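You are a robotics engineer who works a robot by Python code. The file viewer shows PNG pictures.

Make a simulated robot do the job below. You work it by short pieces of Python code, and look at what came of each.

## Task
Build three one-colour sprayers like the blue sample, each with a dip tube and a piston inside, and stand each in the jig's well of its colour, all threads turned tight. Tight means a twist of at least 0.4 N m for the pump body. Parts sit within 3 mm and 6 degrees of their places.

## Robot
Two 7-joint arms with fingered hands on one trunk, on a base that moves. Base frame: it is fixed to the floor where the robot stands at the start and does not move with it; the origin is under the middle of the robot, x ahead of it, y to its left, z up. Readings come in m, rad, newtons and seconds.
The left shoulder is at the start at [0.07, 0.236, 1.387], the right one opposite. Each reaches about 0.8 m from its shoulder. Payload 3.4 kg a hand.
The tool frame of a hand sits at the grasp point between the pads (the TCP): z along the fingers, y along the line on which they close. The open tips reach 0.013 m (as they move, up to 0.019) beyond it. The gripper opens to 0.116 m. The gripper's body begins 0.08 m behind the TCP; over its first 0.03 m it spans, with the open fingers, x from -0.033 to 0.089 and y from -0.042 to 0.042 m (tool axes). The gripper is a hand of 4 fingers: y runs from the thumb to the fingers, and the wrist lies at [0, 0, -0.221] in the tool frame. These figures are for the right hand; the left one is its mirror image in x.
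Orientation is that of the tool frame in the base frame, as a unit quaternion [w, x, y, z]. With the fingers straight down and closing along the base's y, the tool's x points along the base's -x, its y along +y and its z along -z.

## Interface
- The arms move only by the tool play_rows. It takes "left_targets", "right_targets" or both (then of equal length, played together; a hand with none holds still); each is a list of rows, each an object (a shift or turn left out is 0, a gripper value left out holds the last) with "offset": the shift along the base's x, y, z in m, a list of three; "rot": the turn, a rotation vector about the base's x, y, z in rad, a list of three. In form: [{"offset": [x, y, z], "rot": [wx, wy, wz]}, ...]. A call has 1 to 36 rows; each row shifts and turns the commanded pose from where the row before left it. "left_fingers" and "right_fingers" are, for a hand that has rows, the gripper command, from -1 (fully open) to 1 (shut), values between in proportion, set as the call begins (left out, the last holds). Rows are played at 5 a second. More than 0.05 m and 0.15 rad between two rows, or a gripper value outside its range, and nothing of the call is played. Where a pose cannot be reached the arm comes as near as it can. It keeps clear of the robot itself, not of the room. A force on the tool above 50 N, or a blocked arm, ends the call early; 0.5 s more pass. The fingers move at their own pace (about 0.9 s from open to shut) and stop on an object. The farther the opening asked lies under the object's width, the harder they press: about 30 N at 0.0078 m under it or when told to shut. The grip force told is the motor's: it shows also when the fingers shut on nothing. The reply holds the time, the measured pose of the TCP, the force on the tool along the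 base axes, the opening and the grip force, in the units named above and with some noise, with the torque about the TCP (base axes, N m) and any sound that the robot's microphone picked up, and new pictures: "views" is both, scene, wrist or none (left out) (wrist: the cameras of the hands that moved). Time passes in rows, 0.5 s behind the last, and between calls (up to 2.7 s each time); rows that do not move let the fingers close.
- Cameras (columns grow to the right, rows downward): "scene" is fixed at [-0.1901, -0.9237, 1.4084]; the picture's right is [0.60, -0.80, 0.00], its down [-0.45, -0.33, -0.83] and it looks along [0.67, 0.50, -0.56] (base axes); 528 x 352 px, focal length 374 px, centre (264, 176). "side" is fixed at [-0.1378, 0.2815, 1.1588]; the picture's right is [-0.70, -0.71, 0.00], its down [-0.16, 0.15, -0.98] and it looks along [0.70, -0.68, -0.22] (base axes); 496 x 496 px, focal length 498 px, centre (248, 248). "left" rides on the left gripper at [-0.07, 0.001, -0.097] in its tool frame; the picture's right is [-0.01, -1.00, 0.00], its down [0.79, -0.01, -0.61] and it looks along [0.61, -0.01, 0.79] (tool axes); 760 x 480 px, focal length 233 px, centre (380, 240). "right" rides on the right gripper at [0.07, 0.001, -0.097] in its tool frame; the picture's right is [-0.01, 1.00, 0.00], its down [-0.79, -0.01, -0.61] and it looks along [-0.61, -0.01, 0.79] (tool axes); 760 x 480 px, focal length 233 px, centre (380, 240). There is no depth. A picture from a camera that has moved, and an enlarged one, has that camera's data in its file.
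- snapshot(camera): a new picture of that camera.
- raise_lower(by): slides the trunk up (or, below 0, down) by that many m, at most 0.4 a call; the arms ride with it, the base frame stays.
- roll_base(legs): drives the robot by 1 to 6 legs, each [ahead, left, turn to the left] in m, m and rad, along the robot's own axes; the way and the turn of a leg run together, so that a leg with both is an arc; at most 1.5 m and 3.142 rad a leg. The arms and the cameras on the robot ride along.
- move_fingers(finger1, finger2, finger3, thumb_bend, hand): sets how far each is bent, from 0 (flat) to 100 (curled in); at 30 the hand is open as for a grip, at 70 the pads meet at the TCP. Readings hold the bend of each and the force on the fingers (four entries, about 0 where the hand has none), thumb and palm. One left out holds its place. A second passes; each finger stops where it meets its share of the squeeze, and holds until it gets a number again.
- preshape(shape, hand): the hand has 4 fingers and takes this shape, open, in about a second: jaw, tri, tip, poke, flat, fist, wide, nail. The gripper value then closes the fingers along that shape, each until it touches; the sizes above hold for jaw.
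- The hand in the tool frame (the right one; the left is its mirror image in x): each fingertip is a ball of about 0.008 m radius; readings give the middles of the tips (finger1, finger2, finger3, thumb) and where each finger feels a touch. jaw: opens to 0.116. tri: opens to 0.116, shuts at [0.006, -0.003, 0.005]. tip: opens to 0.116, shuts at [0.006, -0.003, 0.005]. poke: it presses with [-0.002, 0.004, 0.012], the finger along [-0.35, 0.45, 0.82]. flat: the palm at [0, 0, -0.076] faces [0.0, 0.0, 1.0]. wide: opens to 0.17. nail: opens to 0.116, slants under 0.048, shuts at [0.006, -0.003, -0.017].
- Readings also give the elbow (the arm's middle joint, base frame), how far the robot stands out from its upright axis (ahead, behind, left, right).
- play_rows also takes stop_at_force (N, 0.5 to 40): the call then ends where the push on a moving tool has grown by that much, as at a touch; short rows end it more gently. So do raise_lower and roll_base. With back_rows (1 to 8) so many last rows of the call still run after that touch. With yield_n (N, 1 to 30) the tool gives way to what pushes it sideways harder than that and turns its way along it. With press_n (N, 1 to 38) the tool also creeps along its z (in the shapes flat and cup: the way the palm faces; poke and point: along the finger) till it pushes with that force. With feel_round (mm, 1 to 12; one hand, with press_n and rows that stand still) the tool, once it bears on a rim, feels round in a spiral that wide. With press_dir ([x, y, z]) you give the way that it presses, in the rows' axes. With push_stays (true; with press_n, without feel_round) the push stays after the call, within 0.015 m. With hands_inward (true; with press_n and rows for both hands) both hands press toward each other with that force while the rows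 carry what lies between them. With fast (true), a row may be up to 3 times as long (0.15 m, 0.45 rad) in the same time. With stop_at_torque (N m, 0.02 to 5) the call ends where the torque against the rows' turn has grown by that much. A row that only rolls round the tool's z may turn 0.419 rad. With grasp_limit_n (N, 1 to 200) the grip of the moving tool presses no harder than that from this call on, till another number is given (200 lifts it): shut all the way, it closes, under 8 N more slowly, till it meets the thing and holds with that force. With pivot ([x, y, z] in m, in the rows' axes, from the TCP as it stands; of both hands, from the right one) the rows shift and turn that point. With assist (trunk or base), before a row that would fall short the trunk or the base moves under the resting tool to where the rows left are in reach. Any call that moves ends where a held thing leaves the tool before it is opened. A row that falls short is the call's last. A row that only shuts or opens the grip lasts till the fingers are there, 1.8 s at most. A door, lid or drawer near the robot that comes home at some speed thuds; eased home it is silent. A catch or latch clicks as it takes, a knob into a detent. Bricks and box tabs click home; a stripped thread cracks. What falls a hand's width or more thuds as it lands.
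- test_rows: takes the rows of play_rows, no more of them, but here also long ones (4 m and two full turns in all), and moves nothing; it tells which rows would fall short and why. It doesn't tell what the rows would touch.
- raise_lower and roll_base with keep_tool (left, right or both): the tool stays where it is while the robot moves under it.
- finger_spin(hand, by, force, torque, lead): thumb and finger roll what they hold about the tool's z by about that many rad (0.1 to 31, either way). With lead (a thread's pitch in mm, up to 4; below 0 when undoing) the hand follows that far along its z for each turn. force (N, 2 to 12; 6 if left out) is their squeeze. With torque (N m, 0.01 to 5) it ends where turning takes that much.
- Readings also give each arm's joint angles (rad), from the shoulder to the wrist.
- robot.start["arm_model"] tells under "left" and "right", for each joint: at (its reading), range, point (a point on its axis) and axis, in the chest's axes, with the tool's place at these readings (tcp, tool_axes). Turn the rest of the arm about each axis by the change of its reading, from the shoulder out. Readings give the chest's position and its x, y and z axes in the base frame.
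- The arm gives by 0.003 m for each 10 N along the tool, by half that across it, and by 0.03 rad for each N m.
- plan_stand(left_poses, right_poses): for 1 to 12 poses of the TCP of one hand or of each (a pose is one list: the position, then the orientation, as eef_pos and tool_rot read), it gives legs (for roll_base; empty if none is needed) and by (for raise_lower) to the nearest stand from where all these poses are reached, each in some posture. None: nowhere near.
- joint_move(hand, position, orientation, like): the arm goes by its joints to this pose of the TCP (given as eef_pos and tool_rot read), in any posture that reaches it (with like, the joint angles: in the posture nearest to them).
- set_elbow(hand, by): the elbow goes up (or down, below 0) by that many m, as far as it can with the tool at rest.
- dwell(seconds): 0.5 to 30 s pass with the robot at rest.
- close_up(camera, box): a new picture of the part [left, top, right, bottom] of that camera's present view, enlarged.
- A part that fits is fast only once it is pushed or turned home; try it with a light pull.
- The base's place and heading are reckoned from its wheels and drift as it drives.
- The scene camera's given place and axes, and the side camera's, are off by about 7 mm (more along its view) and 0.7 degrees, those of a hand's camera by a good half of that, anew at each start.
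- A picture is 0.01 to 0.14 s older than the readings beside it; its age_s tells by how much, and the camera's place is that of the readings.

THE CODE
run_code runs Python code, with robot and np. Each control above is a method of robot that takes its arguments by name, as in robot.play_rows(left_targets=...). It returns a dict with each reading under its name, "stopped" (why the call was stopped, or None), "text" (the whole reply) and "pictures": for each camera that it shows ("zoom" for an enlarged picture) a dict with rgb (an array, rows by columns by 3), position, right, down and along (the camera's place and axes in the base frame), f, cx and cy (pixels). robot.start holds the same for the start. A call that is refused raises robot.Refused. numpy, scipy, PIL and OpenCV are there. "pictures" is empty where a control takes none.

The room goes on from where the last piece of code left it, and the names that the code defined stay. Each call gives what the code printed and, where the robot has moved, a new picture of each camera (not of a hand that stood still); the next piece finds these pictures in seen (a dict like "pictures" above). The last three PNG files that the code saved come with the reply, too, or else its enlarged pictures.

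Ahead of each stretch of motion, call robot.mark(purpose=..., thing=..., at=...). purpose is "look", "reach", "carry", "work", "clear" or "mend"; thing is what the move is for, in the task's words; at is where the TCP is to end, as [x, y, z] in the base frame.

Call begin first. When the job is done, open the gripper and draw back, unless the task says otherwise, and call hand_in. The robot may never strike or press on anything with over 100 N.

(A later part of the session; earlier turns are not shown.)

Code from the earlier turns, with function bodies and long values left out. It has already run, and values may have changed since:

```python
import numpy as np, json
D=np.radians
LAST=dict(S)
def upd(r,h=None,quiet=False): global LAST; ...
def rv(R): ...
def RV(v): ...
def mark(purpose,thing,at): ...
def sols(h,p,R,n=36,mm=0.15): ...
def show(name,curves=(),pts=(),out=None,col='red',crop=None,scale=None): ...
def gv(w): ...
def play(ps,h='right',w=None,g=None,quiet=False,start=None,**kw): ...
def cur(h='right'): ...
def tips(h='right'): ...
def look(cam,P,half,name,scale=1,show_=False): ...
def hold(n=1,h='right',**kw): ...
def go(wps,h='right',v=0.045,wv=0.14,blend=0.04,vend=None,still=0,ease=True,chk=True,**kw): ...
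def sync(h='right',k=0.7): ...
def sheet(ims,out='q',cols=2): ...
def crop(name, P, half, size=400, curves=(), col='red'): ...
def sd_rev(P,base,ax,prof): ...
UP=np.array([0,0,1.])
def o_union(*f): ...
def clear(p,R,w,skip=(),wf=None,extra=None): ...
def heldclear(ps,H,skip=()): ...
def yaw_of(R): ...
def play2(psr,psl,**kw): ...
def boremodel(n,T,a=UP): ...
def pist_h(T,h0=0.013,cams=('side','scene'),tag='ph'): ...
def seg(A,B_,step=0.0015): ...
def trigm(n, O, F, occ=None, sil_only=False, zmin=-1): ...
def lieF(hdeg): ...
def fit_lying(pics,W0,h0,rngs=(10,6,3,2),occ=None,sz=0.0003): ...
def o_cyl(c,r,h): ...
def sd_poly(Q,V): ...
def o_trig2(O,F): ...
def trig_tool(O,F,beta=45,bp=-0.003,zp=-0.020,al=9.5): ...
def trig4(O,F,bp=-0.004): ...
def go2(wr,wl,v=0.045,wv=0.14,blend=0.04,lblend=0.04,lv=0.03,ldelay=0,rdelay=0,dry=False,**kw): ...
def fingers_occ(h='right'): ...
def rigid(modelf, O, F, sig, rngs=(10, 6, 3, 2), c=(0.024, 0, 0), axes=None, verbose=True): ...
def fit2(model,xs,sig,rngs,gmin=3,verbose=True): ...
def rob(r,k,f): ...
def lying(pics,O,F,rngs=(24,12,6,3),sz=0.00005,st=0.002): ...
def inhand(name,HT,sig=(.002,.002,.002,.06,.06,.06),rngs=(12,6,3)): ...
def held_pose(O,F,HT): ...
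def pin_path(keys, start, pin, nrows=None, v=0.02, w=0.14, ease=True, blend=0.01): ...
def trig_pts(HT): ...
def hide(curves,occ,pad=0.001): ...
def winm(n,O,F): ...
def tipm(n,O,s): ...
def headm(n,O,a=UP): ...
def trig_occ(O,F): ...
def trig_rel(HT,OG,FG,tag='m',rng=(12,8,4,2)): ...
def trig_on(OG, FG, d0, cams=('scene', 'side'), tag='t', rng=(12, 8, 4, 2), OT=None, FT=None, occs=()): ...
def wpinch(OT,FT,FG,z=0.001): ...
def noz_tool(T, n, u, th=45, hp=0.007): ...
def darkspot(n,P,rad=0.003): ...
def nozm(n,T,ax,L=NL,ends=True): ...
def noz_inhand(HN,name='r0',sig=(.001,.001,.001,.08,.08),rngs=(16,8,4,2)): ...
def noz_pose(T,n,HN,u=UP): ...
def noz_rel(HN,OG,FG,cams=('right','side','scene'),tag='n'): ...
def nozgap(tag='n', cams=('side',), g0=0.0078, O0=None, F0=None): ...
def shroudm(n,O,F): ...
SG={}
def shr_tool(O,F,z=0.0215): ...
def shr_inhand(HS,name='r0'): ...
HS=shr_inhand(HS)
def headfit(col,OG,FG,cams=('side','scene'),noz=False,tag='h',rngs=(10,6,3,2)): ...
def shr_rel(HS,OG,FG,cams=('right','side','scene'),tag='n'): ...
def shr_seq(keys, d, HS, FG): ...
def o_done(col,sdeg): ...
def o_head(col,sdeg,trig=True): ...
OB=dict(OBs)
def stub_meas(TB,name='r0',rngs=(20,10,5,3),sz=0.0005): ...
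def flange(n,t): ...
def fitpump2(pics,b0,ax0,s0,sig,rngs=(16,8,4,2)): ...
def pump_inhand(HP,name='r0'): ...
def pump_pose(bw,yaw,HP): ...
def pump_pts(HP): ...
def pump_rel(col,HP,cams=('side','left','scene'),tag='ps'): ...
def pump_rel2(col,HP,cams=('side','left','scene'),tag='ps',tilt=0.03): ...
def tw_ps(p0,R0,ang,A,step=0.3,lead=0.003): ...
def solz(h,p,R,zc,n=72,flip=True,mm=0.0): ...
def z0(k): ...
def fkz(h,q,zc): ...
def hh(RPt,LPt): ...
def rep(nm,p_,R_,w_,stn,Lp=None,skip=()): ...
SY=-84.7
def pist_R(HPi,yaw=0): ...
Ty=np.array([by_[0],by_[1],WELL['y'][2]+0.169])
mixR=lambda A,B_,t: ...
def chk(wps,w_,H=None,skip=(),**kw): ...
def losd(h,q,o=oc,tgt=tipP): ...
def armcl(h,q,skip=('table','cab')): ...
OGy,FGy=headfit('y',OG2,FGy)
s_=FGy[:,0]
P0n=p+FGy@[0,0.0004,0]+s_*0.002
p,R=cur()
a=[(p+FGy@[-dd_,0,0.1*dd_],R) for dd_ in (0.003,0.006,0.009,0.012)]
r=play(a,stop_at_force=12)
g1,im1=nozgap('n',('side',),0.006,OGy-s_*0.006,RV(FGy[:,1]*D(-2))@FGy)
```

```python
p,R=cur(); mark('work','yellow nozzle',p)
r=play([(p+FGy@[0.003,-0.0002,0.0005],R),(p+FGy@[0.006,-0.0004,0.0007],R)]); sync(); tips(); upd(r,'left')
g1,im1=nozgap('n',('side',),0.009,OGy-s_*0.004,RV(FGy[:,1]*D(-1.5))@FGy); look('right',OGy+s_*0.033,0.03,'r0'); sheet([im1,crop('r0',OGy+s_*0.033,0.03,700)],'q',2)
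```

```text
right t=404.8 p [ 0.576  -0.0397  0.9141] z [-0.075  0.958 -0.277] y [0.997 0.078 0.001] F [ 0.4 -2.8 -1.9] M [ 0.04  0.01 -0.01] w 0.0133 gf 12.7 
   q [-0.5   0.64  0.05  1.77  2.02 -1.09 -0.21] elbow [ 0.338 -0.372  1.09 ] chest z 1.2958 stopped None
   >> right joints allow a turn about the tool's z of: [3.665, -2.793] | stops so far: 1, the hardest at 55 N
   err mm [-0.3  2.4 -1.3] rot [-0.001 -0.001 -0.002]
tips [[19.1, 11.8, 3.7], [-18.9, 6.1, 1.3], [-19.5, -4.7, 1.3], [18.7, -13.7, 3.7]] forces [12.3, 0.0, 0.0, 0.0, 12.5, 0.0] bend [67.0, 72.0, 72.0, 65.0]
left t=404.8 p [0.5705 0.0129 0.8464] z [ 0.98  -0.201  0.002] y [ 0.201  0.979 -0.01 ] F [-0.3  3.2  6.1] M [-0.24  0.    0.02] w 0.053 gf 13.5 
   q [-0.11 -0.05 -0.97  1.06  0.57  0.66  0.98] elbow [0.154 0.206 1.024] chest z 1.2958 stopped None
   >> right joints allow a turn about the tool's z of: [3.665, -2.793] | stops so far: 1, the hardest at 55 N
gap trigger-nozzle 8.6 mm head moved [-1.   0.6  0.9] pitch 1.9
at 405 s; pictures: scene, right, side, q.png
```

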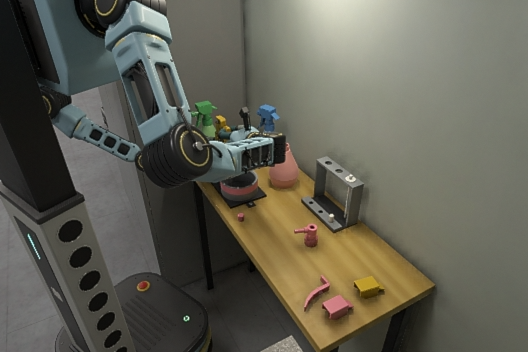

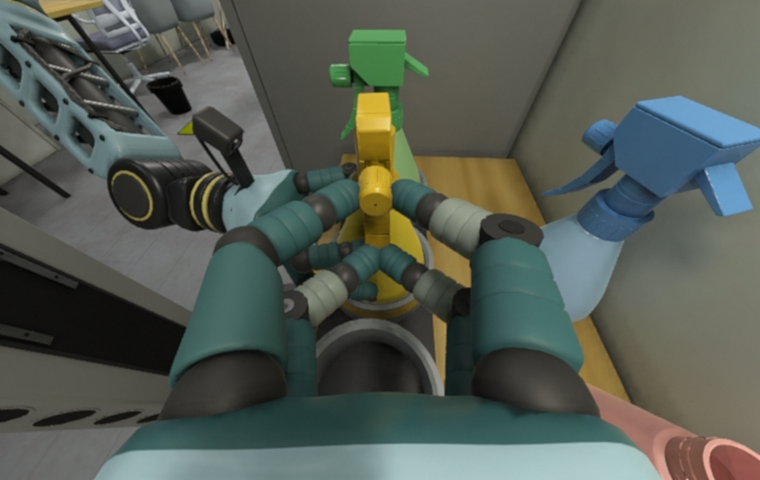

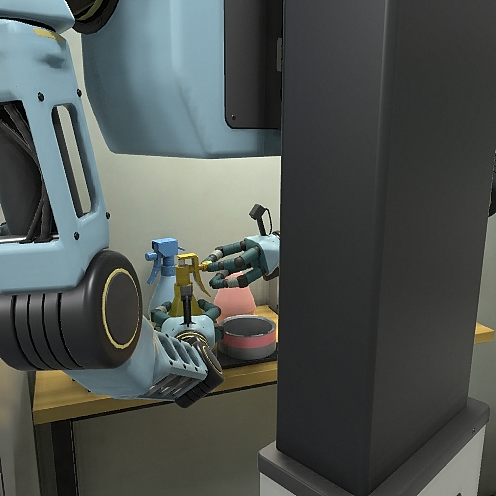

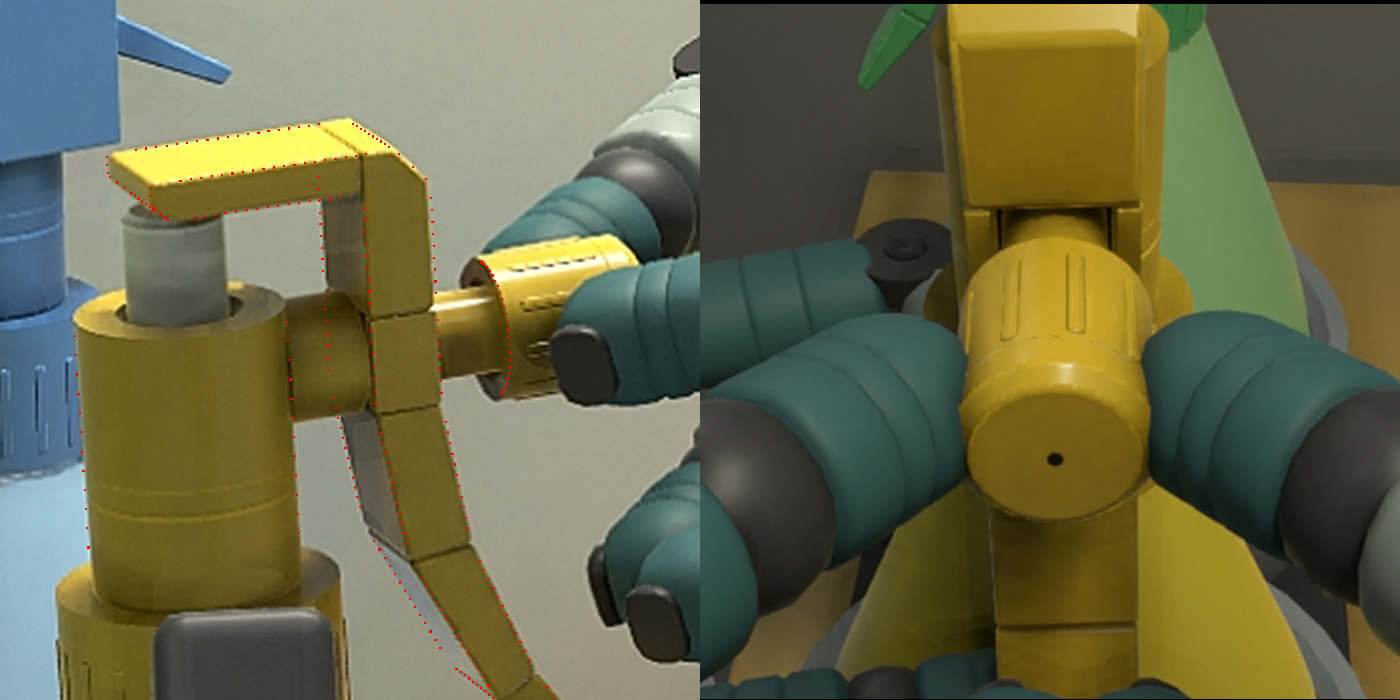

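```python
p,R=cur()
a=[(p+FGy@[-dd_,0,0.17*dd_],R) for dd_ in (0.003,0.006,0.0085,0.0105)]
r=play(a,stop_at_force=12); sync(); tips(); upd(r,'left')
g1,im1=nozgap('n',('side',),0.006,OGy-s_*0.007,RV(FGy[:,1]*D(-2.7))@FGy); look('right',OGy+s_*0.03,0.03,'r0'); sheet([im1,crop('r0',OGy+s_*0.03,0.03,700)],'q',2)
```

```text
right t=406.2 p [ 0.5768 -0.032   0.9153] z [-0.078  0.957 -0.278] y [ 0.997  0.081 -0.   ] F [ 0.1 -6.9 -1.4] M [ 0.08 -0.02  0.02] w 0.0133 gf 12.8 
   q [-0.49  0.64  0.04  1.78  2.01 -1.08 -0.19] elbow [ 0.337 -0.369  1.09 ] chest z 1.2958 stopped None
   >> right joints allow a turn about the tool's z of: [3.665, -2.793] | heard: snap | stops so far: 1, the hardest at 55 N
   err mm [ 1.7 -2.  -1. ] rot [-0.002  0.     0.001]
tips [[19.1, 11.8, 3.7], [-18.9, 6.1, 1.3], [-19.5, -4.7, 1.3], [18.7, -13.7, 3.7]] forces [12.1, 0.0, 0.0, 0.1, 12.5, 0.0] bend [67.0, 72.0, 72.0, 65.0]
left t=406.2 p [0.5699 0.0131 0.8467] z [ 0.98  -0.199  0.003] y [ 0.199  0.98  -0.015] F [-0.6  6.7  8.6] M [-0.48 -0.03  0.01] w 0.0524 gf 12.8 
   q [-0.11 -0.04 -0.97  1.06  0.58  0.66  0.99] elbow [0.153 0.205 1.025] chest z 1.2958 stopped None
   >> right joints allow a turn about the tool's z of: [3.665, -2.793] | heard: snap | stops so far: 1, the hardest at 55 N
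gap trigger-nozzle 4.0 mm head moved [-1.   0.7  1.4] pitch 3.0
at 406 s; pictures: scene, right, left, side, q.png
```

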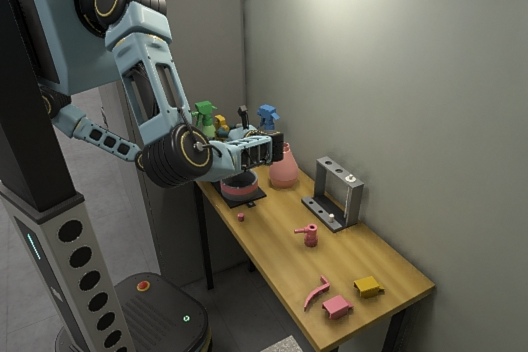

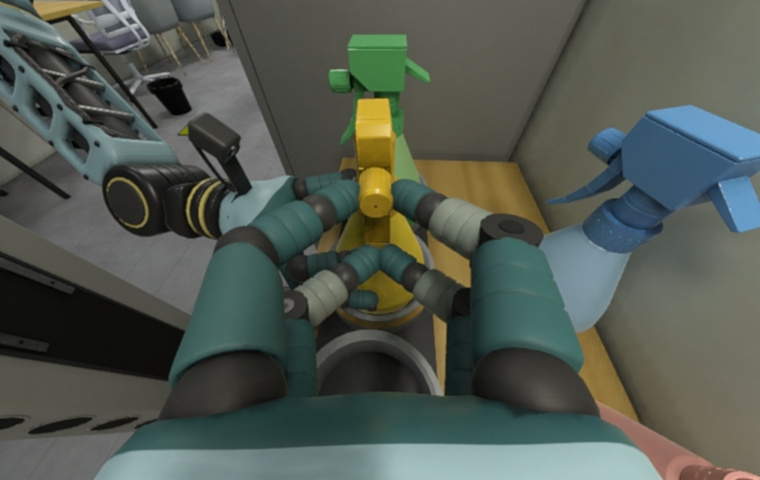

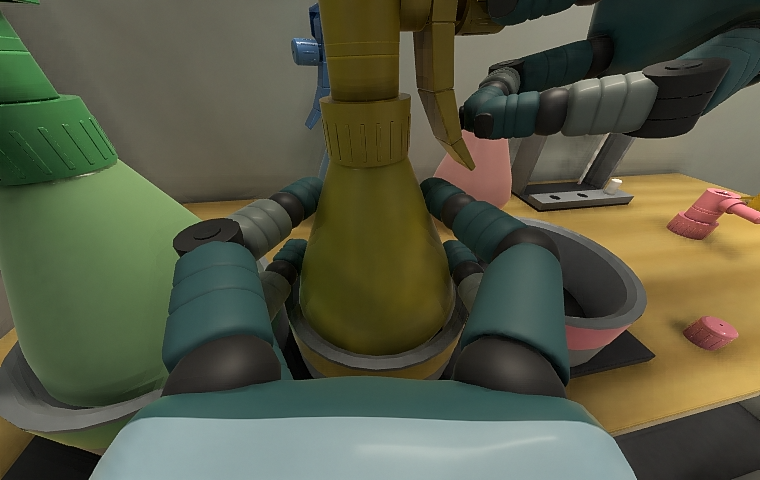

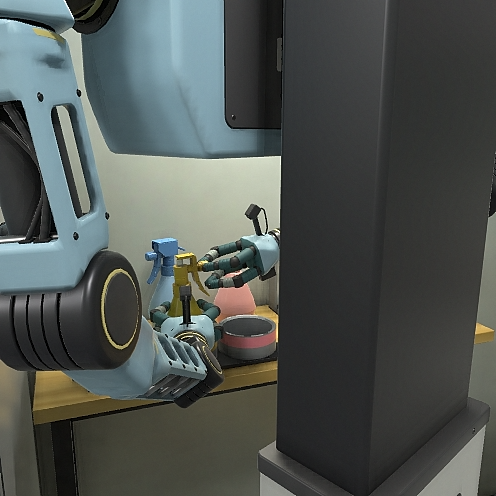

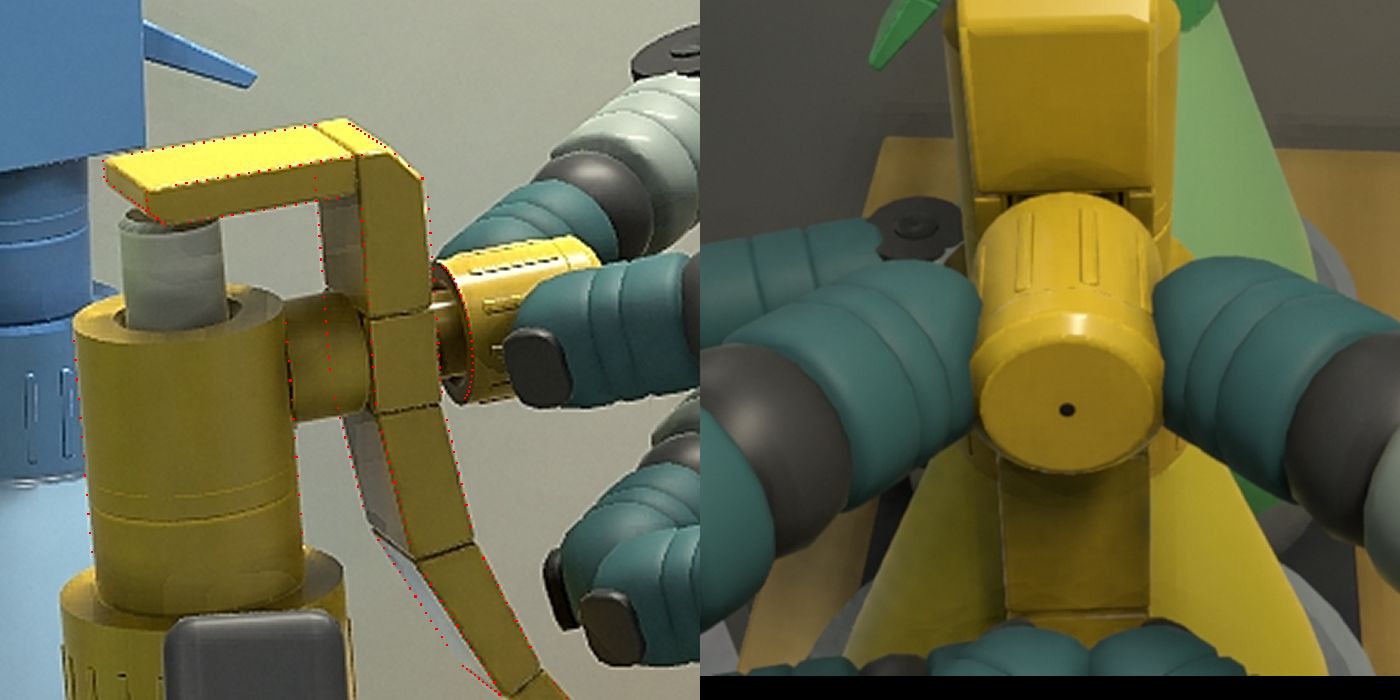

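```python
p,R=cur()
a=[(p+FGy@[dd_,-0.05*dd_,-0.28*dd_],R) for dd_ in (0.004,0.008,0.0115,0.0135,0.0135)]
r=play(a); sync(); tips(); upd(r,'left')
g1,im1=nozgap('n',('side',),0.004,OGy,FGy); look('right',OGy+s_*0.03,0.03,'r0'); sheet([im1,crop('r0',OGy+s_*0.03,0.03,700)],'q',2)
```

```text
right t=407.8 p [ 0.5755 -0.0415  0.9126] z [-0.079  0.957 -0.279] y [ 0.997  0.082 -0.001] F [ 0.3  2.  -2.3] M [-0.03  0.01 -0.01] w 0.0132 gf 13.0 
   q [-0.51  0.64  0.06  1.77  2.02 -1.1  -0.21] elbow [ 0.334 -0.375  1.089] chest z 1.2968 stopped None
   >> right joints allow a turn about the tool's z of: [3.665, -2.793] | stops so far: 1, the hardest at 55 N
   err mm [-1.4  3.3  0.8] rot [-0.002  0.001  0.002]
tips [[19.3, 12.4, 4.5], [-18.9, 6.1, 1.3], [-19.5, -4.7, 1.3], [18.7, -13.7, 3.7]] forces [11.9, 0.0, 0.0, 0.0, 11.4, 0.0] bend [67.0, 72.0, 72.0, 65.0]
left t=407.8 p [0.5706 0.013  0.8457] z [ 0.979 -0.204  0.   ] y [0.204 0.979 0.004] F [ 0.8 -1.6  3.9] M [ 0.18 -0.07 -0.02] w 0.0528 gf 12.8 
   q [-0.11 -0.05 -0.97  1.06  0.57  0.66  0.97] elbow [0.153 0.203 1.024] chest z 1.2968 stopped None
   >> right joints allow a turn about the tool's z of: [3.665, -2.793] | stops so far: 1, the hardest at 55 N
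gap trigger-nozzle 3.7 mm head moved [0.1 0.  0.2] pitch 0.1
at 408 s; pictures: scene, right, left, side, q.png
```

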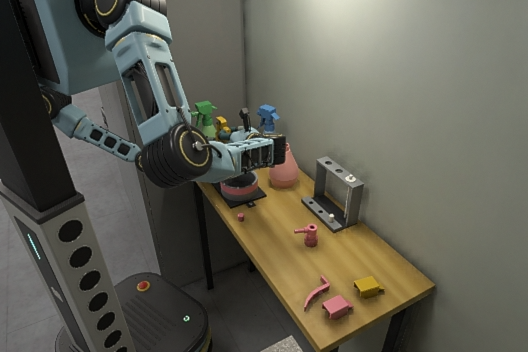

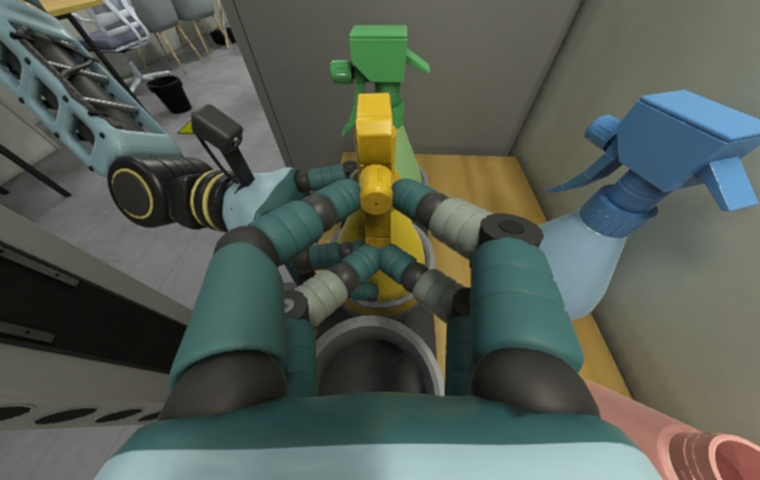

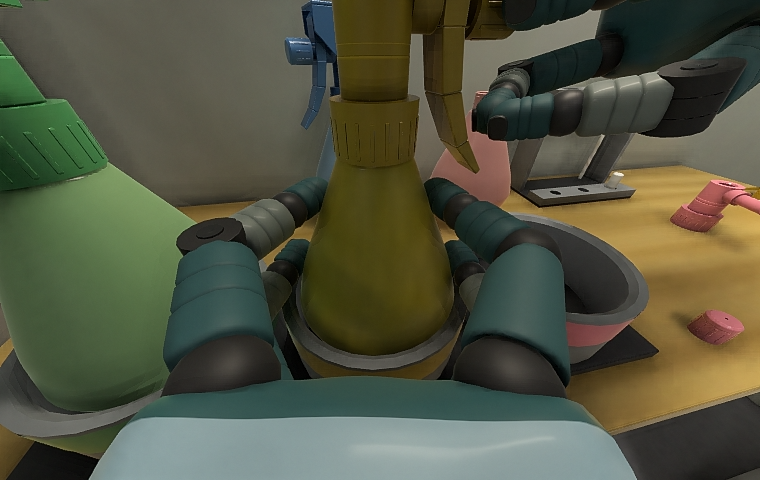

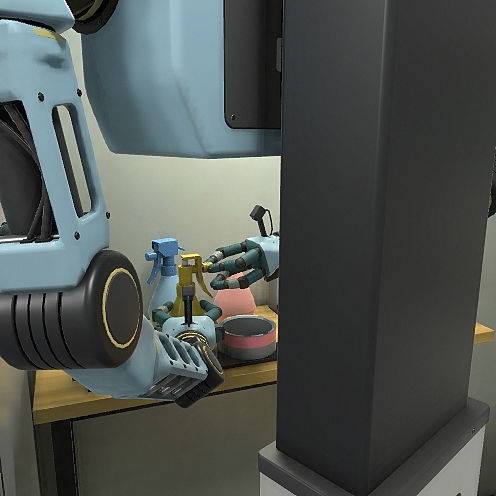

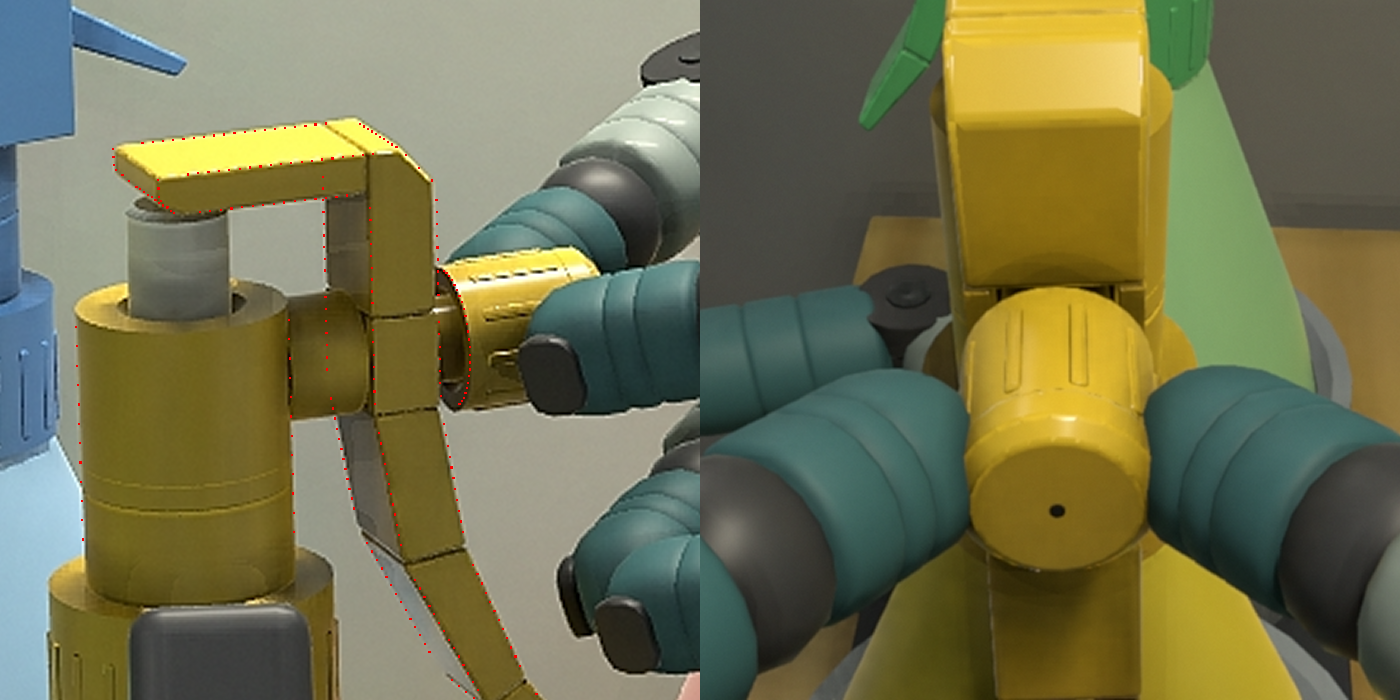

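```python
Os,Fs=SG['y']; print(Os,Fs,SG['p'])
ps_,Rs_=shr_tool(Os,Fs); print(ps_,yaw_of(Rs_),{k:round(1000*v) for k,v in clear(ps_,Rs_,0.038).items() if v<0.04})
for q,e in sols('right',ps_,Rs_,24,0.15):
    if q[1]<1.57 and q[5]<0: print(np.round(q,2),np.round(e,3))
pmS,RmS=shr_tool(OGy,FGy); print(pmS,yaw_of(RmS))
for q,e in sols('right',pmS,RmS,24,0.15):
    if q[1]<1.57 and q[5]<0: print(np.round(q,2),np.round(e,3))
print(HS)
```

```text
[ 0.6499 -0.564   0.7617] [[-0.9805 -0.1967 -0.0001]
 [ 0.1967 -0.9805  0.0002]
 [-0.0002  0.0002  1.    ]] (array([ 0.5615, -0.5713,  0.7616]), array([[-0.9997, -0.0252, -0.0001],
       [ 0.0252, -0.9997,  0.0002],
       [-0.0001,  0.0002,  1.    ]]))
[ 0.6428 -0.5626  0.7882] -11.343845343373202 {'table': 14, 'ysh': -8, 'psh': 15}
[ 0.36  1.38 -1.5   0.76  2.47 -0.73 -2.  ] [ 0.476 -0.42   1.221]
[-0.08  1.34 -0.83  0.76  2.16 -0.8  -1.91] [ 0.459 -0.425  1.21 ]
[-0.29  1.25 -0.38  0.76  1.88 -0.88 -1.86] [ 0.444 -0.427  1.196]
[-0.36  1.15 -0.08  0.76  1.62 -0.97 -1.84] [ 0.431 -0.425  1.18 ]
[-0.35  1.05  0.15  0.76  1.38 -1.06 -1.85] [ 0.422 -0.418  1.162]
[-0.3   0.95  0.36  0.76  1.15 -1.15 -1.88] [ 0.417 -0.408  1.144]
[-0.23  0.86  0.54  0.76  0.92 -1.23 -1.93] [ 0.417 -0.396  1.128]
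[-0.14  0.78  0.72  0.76  0.7  -1.29 -2.  ] [ 0.421 -0.381  1.113]
[-0.04  0.71  0.89  0.76  0.47 -1.34 -2.07] [ 0.429 -0.366  1.102]
[ 0.06  0.65  1.06  0.76  0.24 -1.38 -2.16] [ 0.441 -0.35   1.095]
[ 0.18  0.61  1.24  0.76  0.02 -1.39 -2.25] [ 0.457 -0.336  1.092]
[ 0.3   0.58  1.41  0.76 -0.21 -1.38 -2.35] [ 0.473 -0.324  1.094]
[ 0.42  0.57  1.59  0.76 -0.44 -1.35 -2.44] [ 0.491 -0.314  1.101]
[ 0.54  0.59  1.76  0.76 -0.67 -1.3  -2.52] [ 0.508 -0.309  1.112]
[ 0.66  0.61  1.93  0.76 -0.89 -1.24 -2.58] [ 0.524 -0.307  1.126]
[ 0.78  0.66  2.11  0.76 -1.12 -1.16 -2.64] [ 0.536 -0.31   1.142]
[ 0.88  0.72  2.28  0.76 -1.35 -1.07 -2.67] [ 0.545 -0.316  1.16 ]
[0.5709 0.0043 0.9555] 95.02527344125782
[ 1.95  0.64 -2.39  2.16  1.5  -0.92 -1.4 ] [ 0.605 -0.237  1.361]
[ 1.7   0.8  -2.12  2.16  1.38 -1.14 -1.43] [ 0.605 -0.269  1.307]
[ 1.36  0.88 -1.76  2.16  1.25 -1.35 -1.49] [ 0.594 -0.291  1.25 ]
[ 0.98  0.88 -1.36  2.16  1.12 -1.56 -1.57] [ 0.572 -0.301  1.192]
[ 0.65  0.79 -1.01  2.16  0.97 -1.75 -1.68] [ 0.54  -0.297  1.138]
(array([-0.0078, -0.0001,  0.0262]), array([[ 1.    , -0.0086,  0.0041],
       [-0.0086, -1.    ,  0.0031],
       [ 0.004 , -0.0031, -1.    ]]))
at 408 s; pictures: none, as the robot has not moved
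```

```python
mark('clear','yellow nozzle',cur()[0]+s_*0.03)
r=play2([cur()],[cur('left')],grasp_limit_n=4,right_fingers=gv(0.028),left_fingers=1); sync(); sync('left'); tips(); tips('left')
OB['ybot']=o_union(o_head('y',SY,True),lambda P:sd_rev(P,Ty,UP,[(0,.00575),(.0125,.00575)]),lambda P:sd_rev(P,OGy,FGy[:,0],[(0,.0084),(.0495,.0084)]))
p,R=cur(); pre_=ps_+[0,0,0.038]
wps=[(p+s_*0.035+[0,0,0.003],R),(np.array([0.60,-0.27,0.925]),mixR(R,Rs_,0.42)),(np.array([0.638,-0.52,0.885]),mixR(R,Rs_,0.92)),(pre_,Rs_)]
ps=chk(wps,0.032,v=0.045,blend=[0.02,0.08,0.04,0])
```

```text
right t=409.2 p [ 0.5754 -0.042   0.9129] z [-0.079  0.957 -0.279] y [ 0.997  0.082 -0.001] F [-0.1 -0.5  1.8] M [-0.    0.01  0.  ] w 0.0294 gf 0.1 
   q [-0.51  0.64  0.06  1.77  2.02 -1.1  -0.21] elbow [ 0.334 -0.375  1.089] chest z 1.2968 stopped None
   >> left joints allow a turn about the tool's z of: [1.222, -2.269] | right joints allow a turn about the tool's z of: [3.665, -2.793] | stops so far: 1, the hardest at 55 N
left t=409.2 p [0.5706 0.0133 0.8455] z [ 0.979 -0.204 -0.001] y [0.204 0.979 0.004] F [ 0.3 -0.2  2.8] M [ 0.12 -0.01 -0.01] w 0.055 gf 4.0 
   q [-0.11 -0.05 -0.97  1.06  0.57  0.66  0.97] elbow [0.153 0.203 1.024] chest z 1.2968 stopped None
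   >> left joints allow a turn about the tool's z of: [1.222, -2.269] | right joints allow a turn about the tool's z of: [3.665, -2.793] | stops so far: 1, the hardest at 55 N
tips [[18.6, 22.1, 3.4], [-20.1, 21.0, 3.4], [-18.7, -21.3, 4.5], [18.9, -21.5, 4.2]] forces [0.0, 0.0, 0.0, 0.0, 0.0, 0.0] bend [61.0, 61.0, 61.0, 60.0]
tips [[-19.7, 29.7, 4.5], [19.5, 45.0, 3.4], [19.9, -46.6, 4.3], [-18.3, -29.5, 3.7]] forces [3.3, 4.3, 2.7, 0.1, 4.1, 0.0] bend [55.0, 45.0, 43.0, 54.0]
17 hand {'ybot': 11, 'ysh': 20} held None left 21
[0.77, 0.8, 0.73, 0.54, 0.64, 0.88, 0.85, 0.83, 0.8, 0.76, 0.73, 0.69, 0.65, 0.58, 0.5, 0.44, 0.41]
every row is in reach
at 409 s; pictures: scene, right, left, side
```

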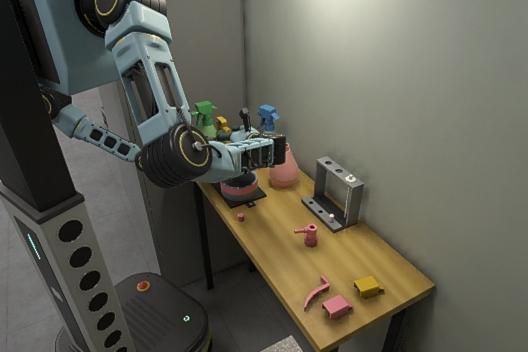

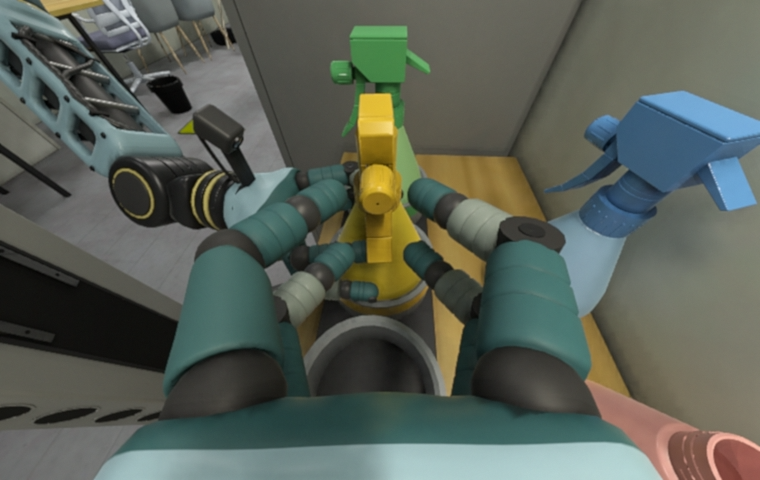

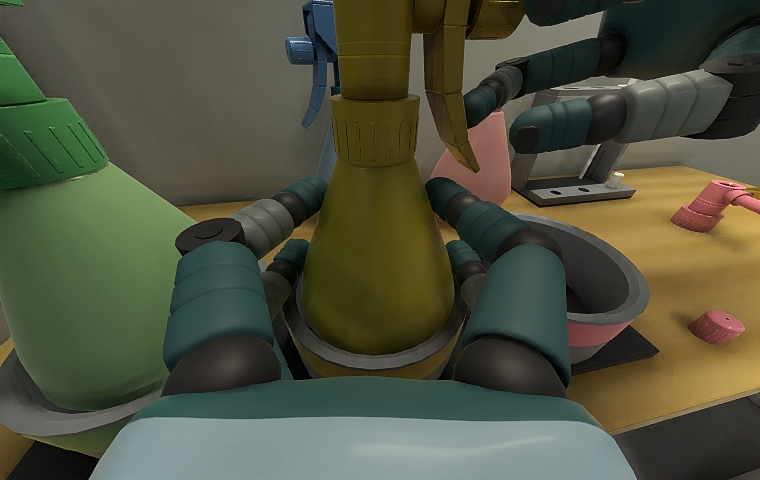

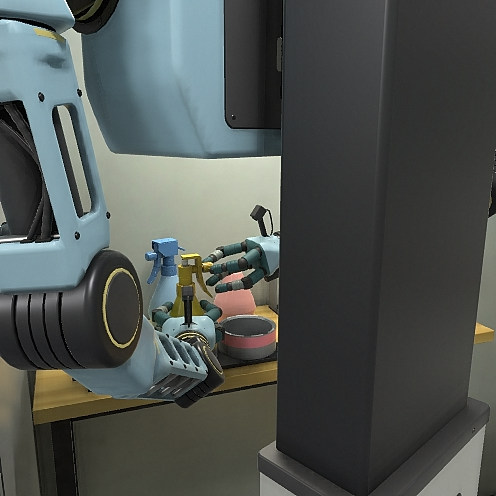

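```python
mark('reach','yellow shroud',ps_)
r=go(wps,v=0.045,blend=[0.02,0.08,0.04,0],w=0.039); sync()
OGy,FGy=headfit('y',OGy,FGy,noz=True); s_=FGy[:,0]
def shr_lying(O,F,name='r0',sz=0.0002,rngs=(20,10,5,2)):
    look('right',O+F@[0.004,0,0.02],0.04,name); occ=fingers_occ()
    O,F,mm=rigid(lambda O,F:hide(shroudm(name,O,F),occ,-0.001),O,F,(.004,.004,sz,.002,.002,.08),rngs,c=(0.007,0,0.02)); show(name,[C for _,C in mm],scale=1.3); return O,F
Os2,Fs2=shr_lying(Os,Fs); print(Os2-Os)
```

```text
right t=414.0 p [ 0.6423 -0.563   0.8246] z [ 0.002  0.002 -1.   ] y [0.191 0.982 0.003] F [-0.8 -0.7 -0.1] M [ 0.04 -0.01  0.01] w 0.0393 gf 0.1 
   q [-0.6   1.07  0.4   0.96  1.36 -1.13 -1.77] elbow [ 0.396 -0.433  1.179] chest z 1.2969 stopped None
   >> right joints allow a turn about the tool's z of: [4.887, -1.222] | stops so far: 1, the hardest at 55 N
   err mm [-0.5 -0.4 -1.6] rot [ 0.002 -0.002  0.005]
fit [ 0.  -0.8 -0. ] [ 0.  -0.  -0.5] [] inliers 0.42
head rel well [ -0.4  -1.3 161.3] axis [-0.003 -0.003  1.   ] spout -85.5
fit [-0.1 -1.  -0. ] [-0.  -0.  -0.1] [] inliers 0.82
[-0.0001 -0.001  -0.    ]
at 414 s; pictures: scene, right, side, hq.png, r0.png
```

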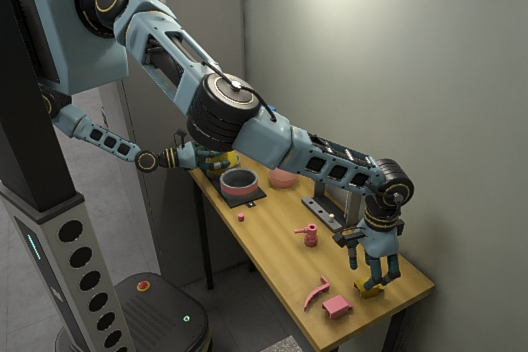

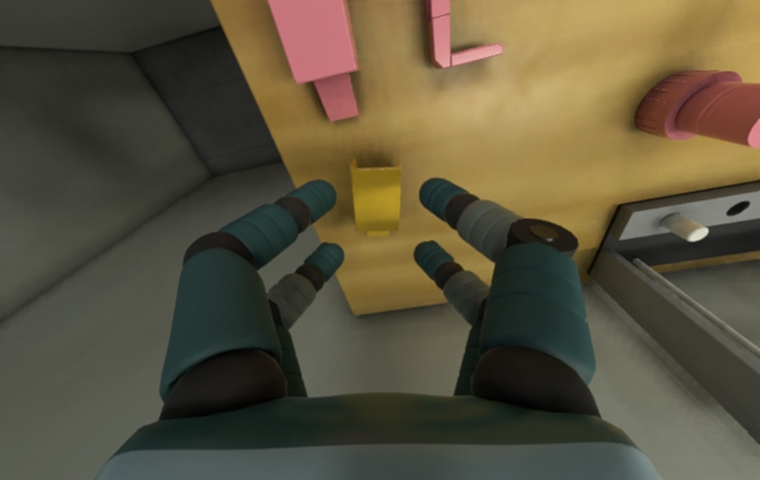

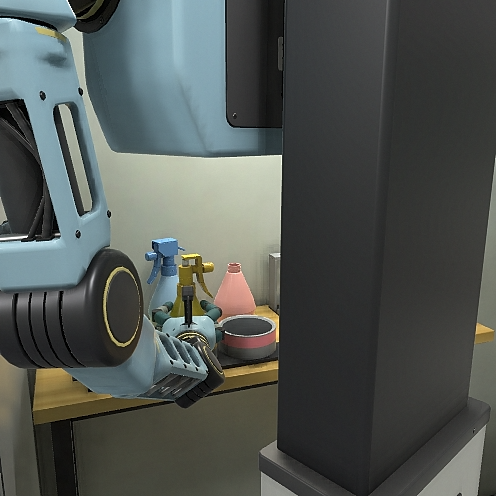

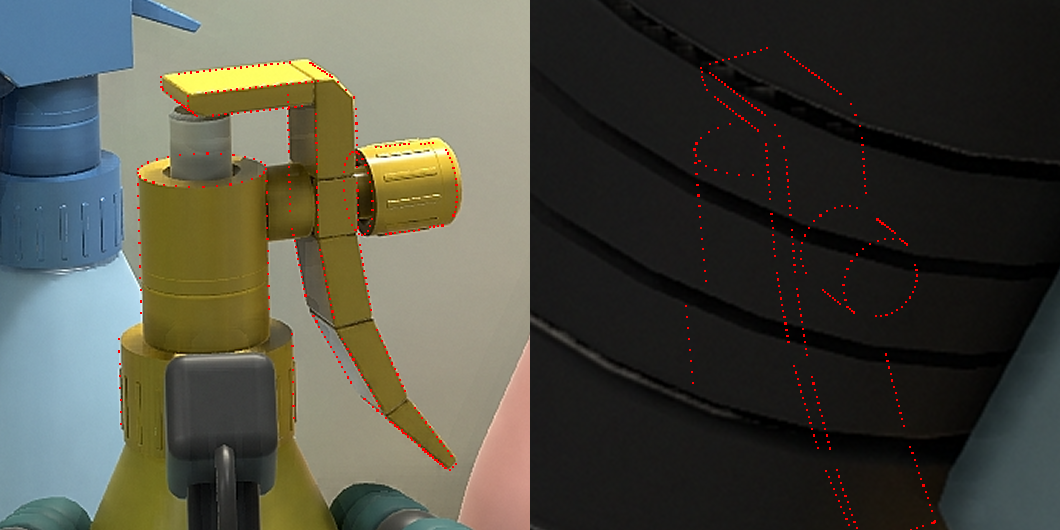

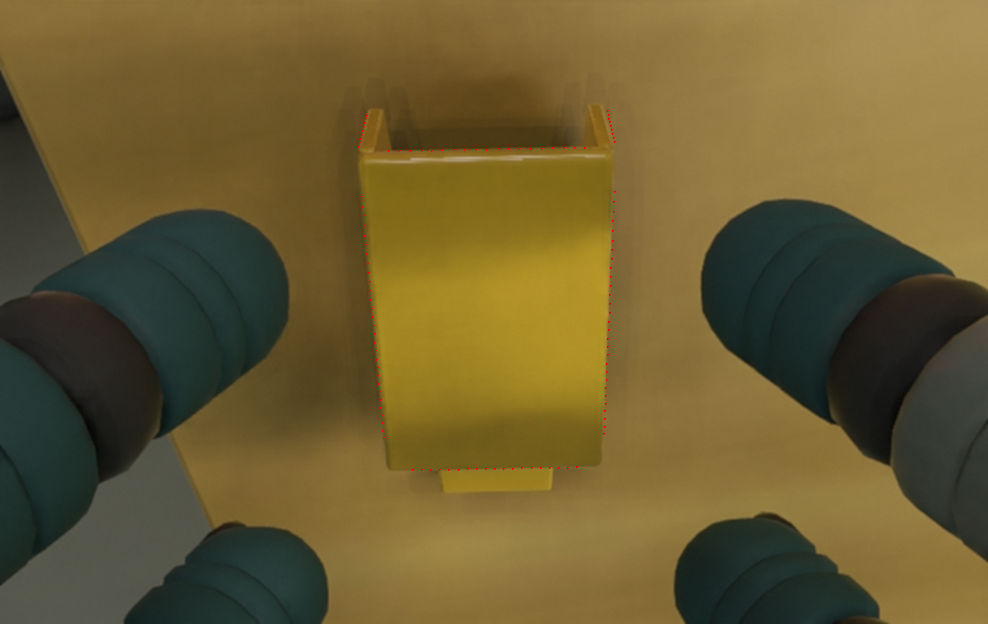

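```python
ps_,Rs_=shr_tool(Os2,Fs2)
r=go([(ps_+[0,0,0.015],Rs_),(ps_,Rs_)],v=0.014,blend=0.006,vend=[0.3,0.7]); sync()
Os3,Fs3=shr_lying(Os2,Fs2,sz=0.001,rngs=(12,6,3,2)); p,R=cur()
print('tips in shroud frame',np.round(1000*((p+np.array(LAST['right_fingertips'])@R.T)-Os3)@Fs3,1).tolist(),np.round(np.degrees(rv(R@shr_tool(Os3,Fs3)[1].T)),1))
```

```text
right t=415.6 p [ 0.6431 -0.5634  0.7898] z [-0.     0.002 -1.   ] y [0.199 0.98  0.002] F [-0.8  0.8 -0.1] M [-0.01  0.01 -0.03] w 0.0393 gf 0.0 
   q [-0.36  1.02  0.23  0.77  1.32 -1.09 -1.85] elbow [ 0.42  -0.417  1.161] chest z 1.2969 stopped None
   >> right joints allow a turn about the tool's z of: [4.887, -1.047] | stops so far: 1, the hardest at 55 N
   err mm [0.4 0.1 1.7] rot [ 0.002  0.    -0.002]
fit [ 0.9 -1.1 -1. ] [0.  0.  0.5] [] inliers 0.71
tips in shroud frame [[27.1, -27.8, 24.0], [-11.2, -28.5, 24.5], [-11.0, 25.6, 23.4], [27.1, 25.6, 23.6]] [ 0.  -0.  -0.5]
at 416 s; pictures: scene, right, side, r0.png
```

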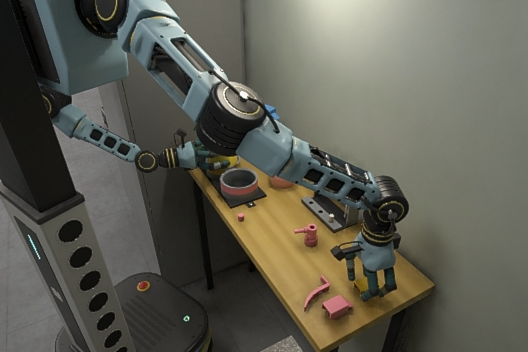

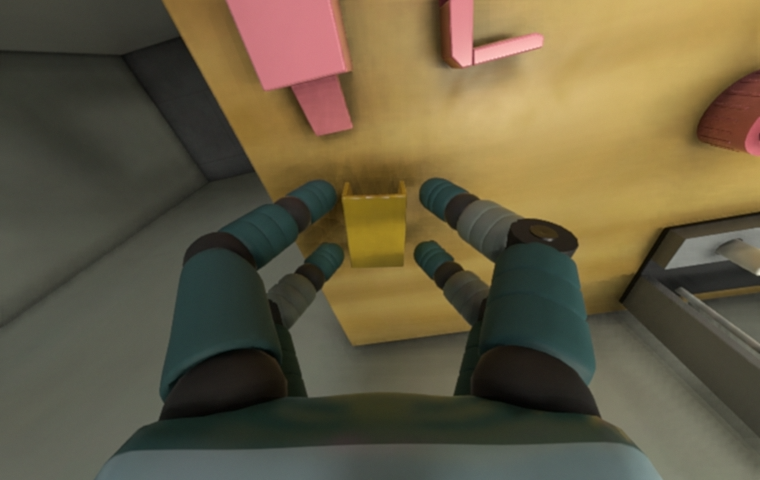

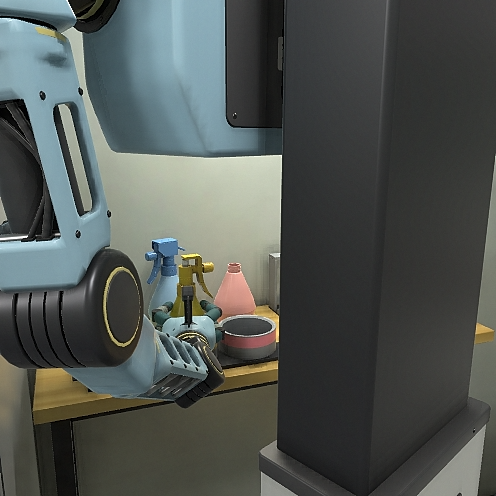

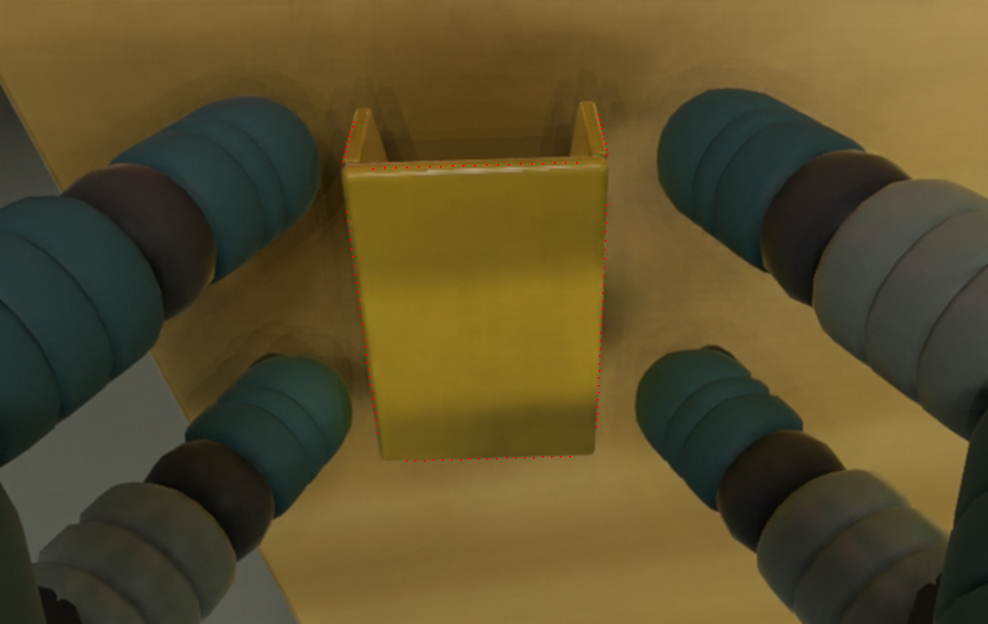

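```python
p,R=cur(); p1=p+Fs3@np.array([-0.0004,0.001,-0.0015])
r=play([(p1,R)]*2,w=0.033,grasp_limit_n=9,quiet=True); r=hold(2,g=1); sync(); tips()
p,R=cur(); HSy=shr_inhand((R.T@(Os3+[0,0,0.0007]-p),R.T@Fs3)); print(HSy)
```

```text
right t=418.0 p [ 0.6441 -0.5628  0.7871] z [-0.     0.002 -1.   ] y [0.199 0.98  0.002] F [-0.5  0.4  0.5] M [0.03 0.01 0.03] w 0.0268 gf 9.5 
   q [-0.34  1.02  0.22  0.75  1.32 -1.09 -1.86] elbow [ 0.422 -0.41   1.158] chest z 1.2969 stopped None
   >> right joints allow a turn about the tool's z of: [4.887, -1.047] | stops so far: 1, the hardest at 55 N
   err mm [ 0.9  1.8 -0.7] rot [ 0.001  0.    -0.001]
tips [[18.5, 19.5, 3.8], [-18.9, 20.2, 3.9], [-18.7, -19.8, 3.1], [19.1, -20.3, 3.5]] forces [8.0, 7.5, 7.6, 0.0, 8.0, 0.1] bend [62.0, 62.0, 62.0, 61.0]
fit [-0.4 -0.3 -0.5] [ 0.1 -0.6  0.2] [] inliers 0.36
(array([-0.0075, -0.001 ,  0.0265]), array([[ 0.9999, -0.0134, -0.0094],
       [-0.0134, -0.9999,  0.0025],
       [-0.0094, -0.0024, -1.    ]]))
at 418 s; pictures: scene, right, side, r0.png
```

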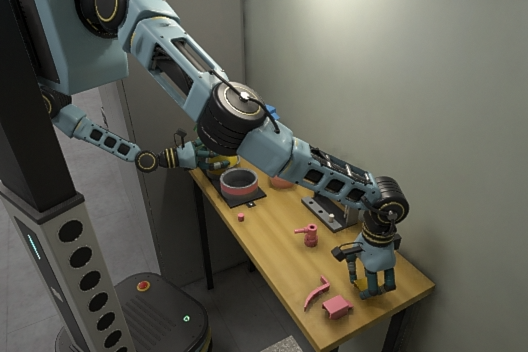

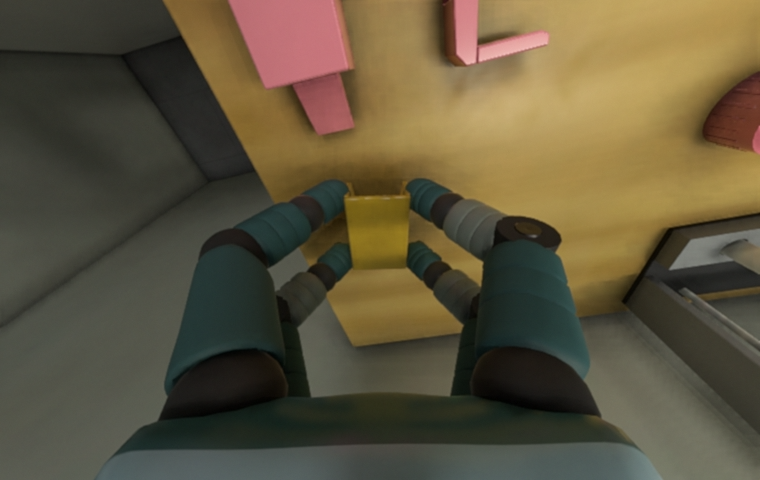

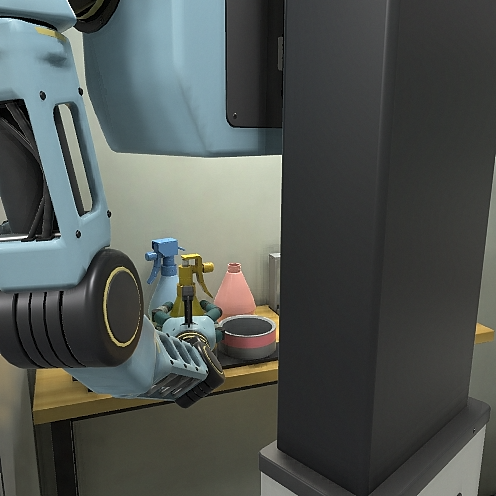

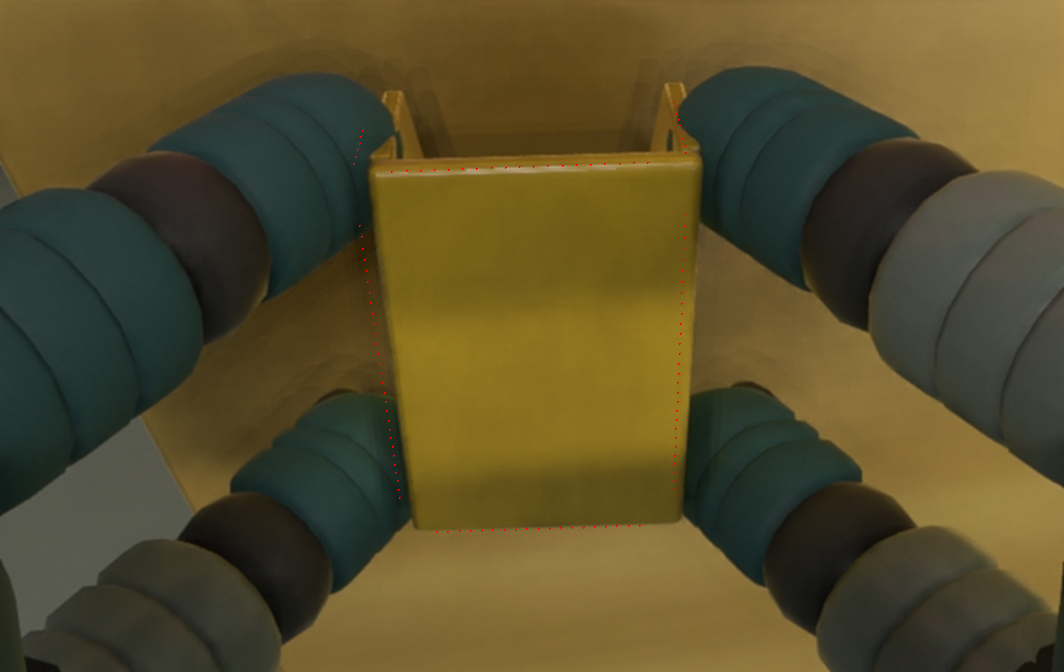

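```python
HSy=shr_inhand((np.array([-0.0073,0.0002,0.0262]),HSy[1])); print(HSy)
OB.pop('ysh',None)
ph_,Rh_=held_pose(OGy+[0,0,0.015],FGy,HSy); p,R=cur()
Hs=[[*(HSy[0]+HSy[1]@np.array([a,l,z])),0.002] for a,z in ((-.0145,0),(0.005,0),(0.029,0.02),(-0.036,0.004),(-0.0145,0.028)) for l in (-.0135,.0135)]
wps=[(p+[0,0,0.05],R),(np.array([0.62,-0.40,0.93]),mixR(R,Rh_,0.3)),(np.array([0.595,-0.10,1.01]),mixR(R,Rh_,0.9)),(ph_+[0,0,0.035],Rh_),(ph_,Rh_)]
ps=chk(wps,0.027,Hs,skip=('table',),v=0.045,blend=[0.025,0.08,0.05,0.018,0])
print([heldclear([x_],Hs).get('ybot') for x_ in ps[-7:]])
```

```text
fit [-0.2 -0.  -0.4] [ 0.2 -0.2 -0.2] [] inliers 0.86
(array([-0.0074,  0.0001,  0.0266]), array([[ 0.9999, -0.0096, -0.0124],
       [-0.0095, -0.9999,  0.006 ],
       [-0.0125, -0.0059, -0.9999]]))
19 hand {'ybot': 10, 'psh': 19} held {'ybot': 3, 'psh': 24} left 73
[0.33, 0.47, 0.66, 0.74, 0.66, 0.61, 0.51, 0.4, 0.32, 0.25, 0.19, 0.16, 0.15, 0.15, 0.18, 0.23, 0.29, 0.31, 0.32]
every row is in reach
[None, None, None, 25, 17, 3, 5]
at 418 s; pictures: scene, side, r0.png
```

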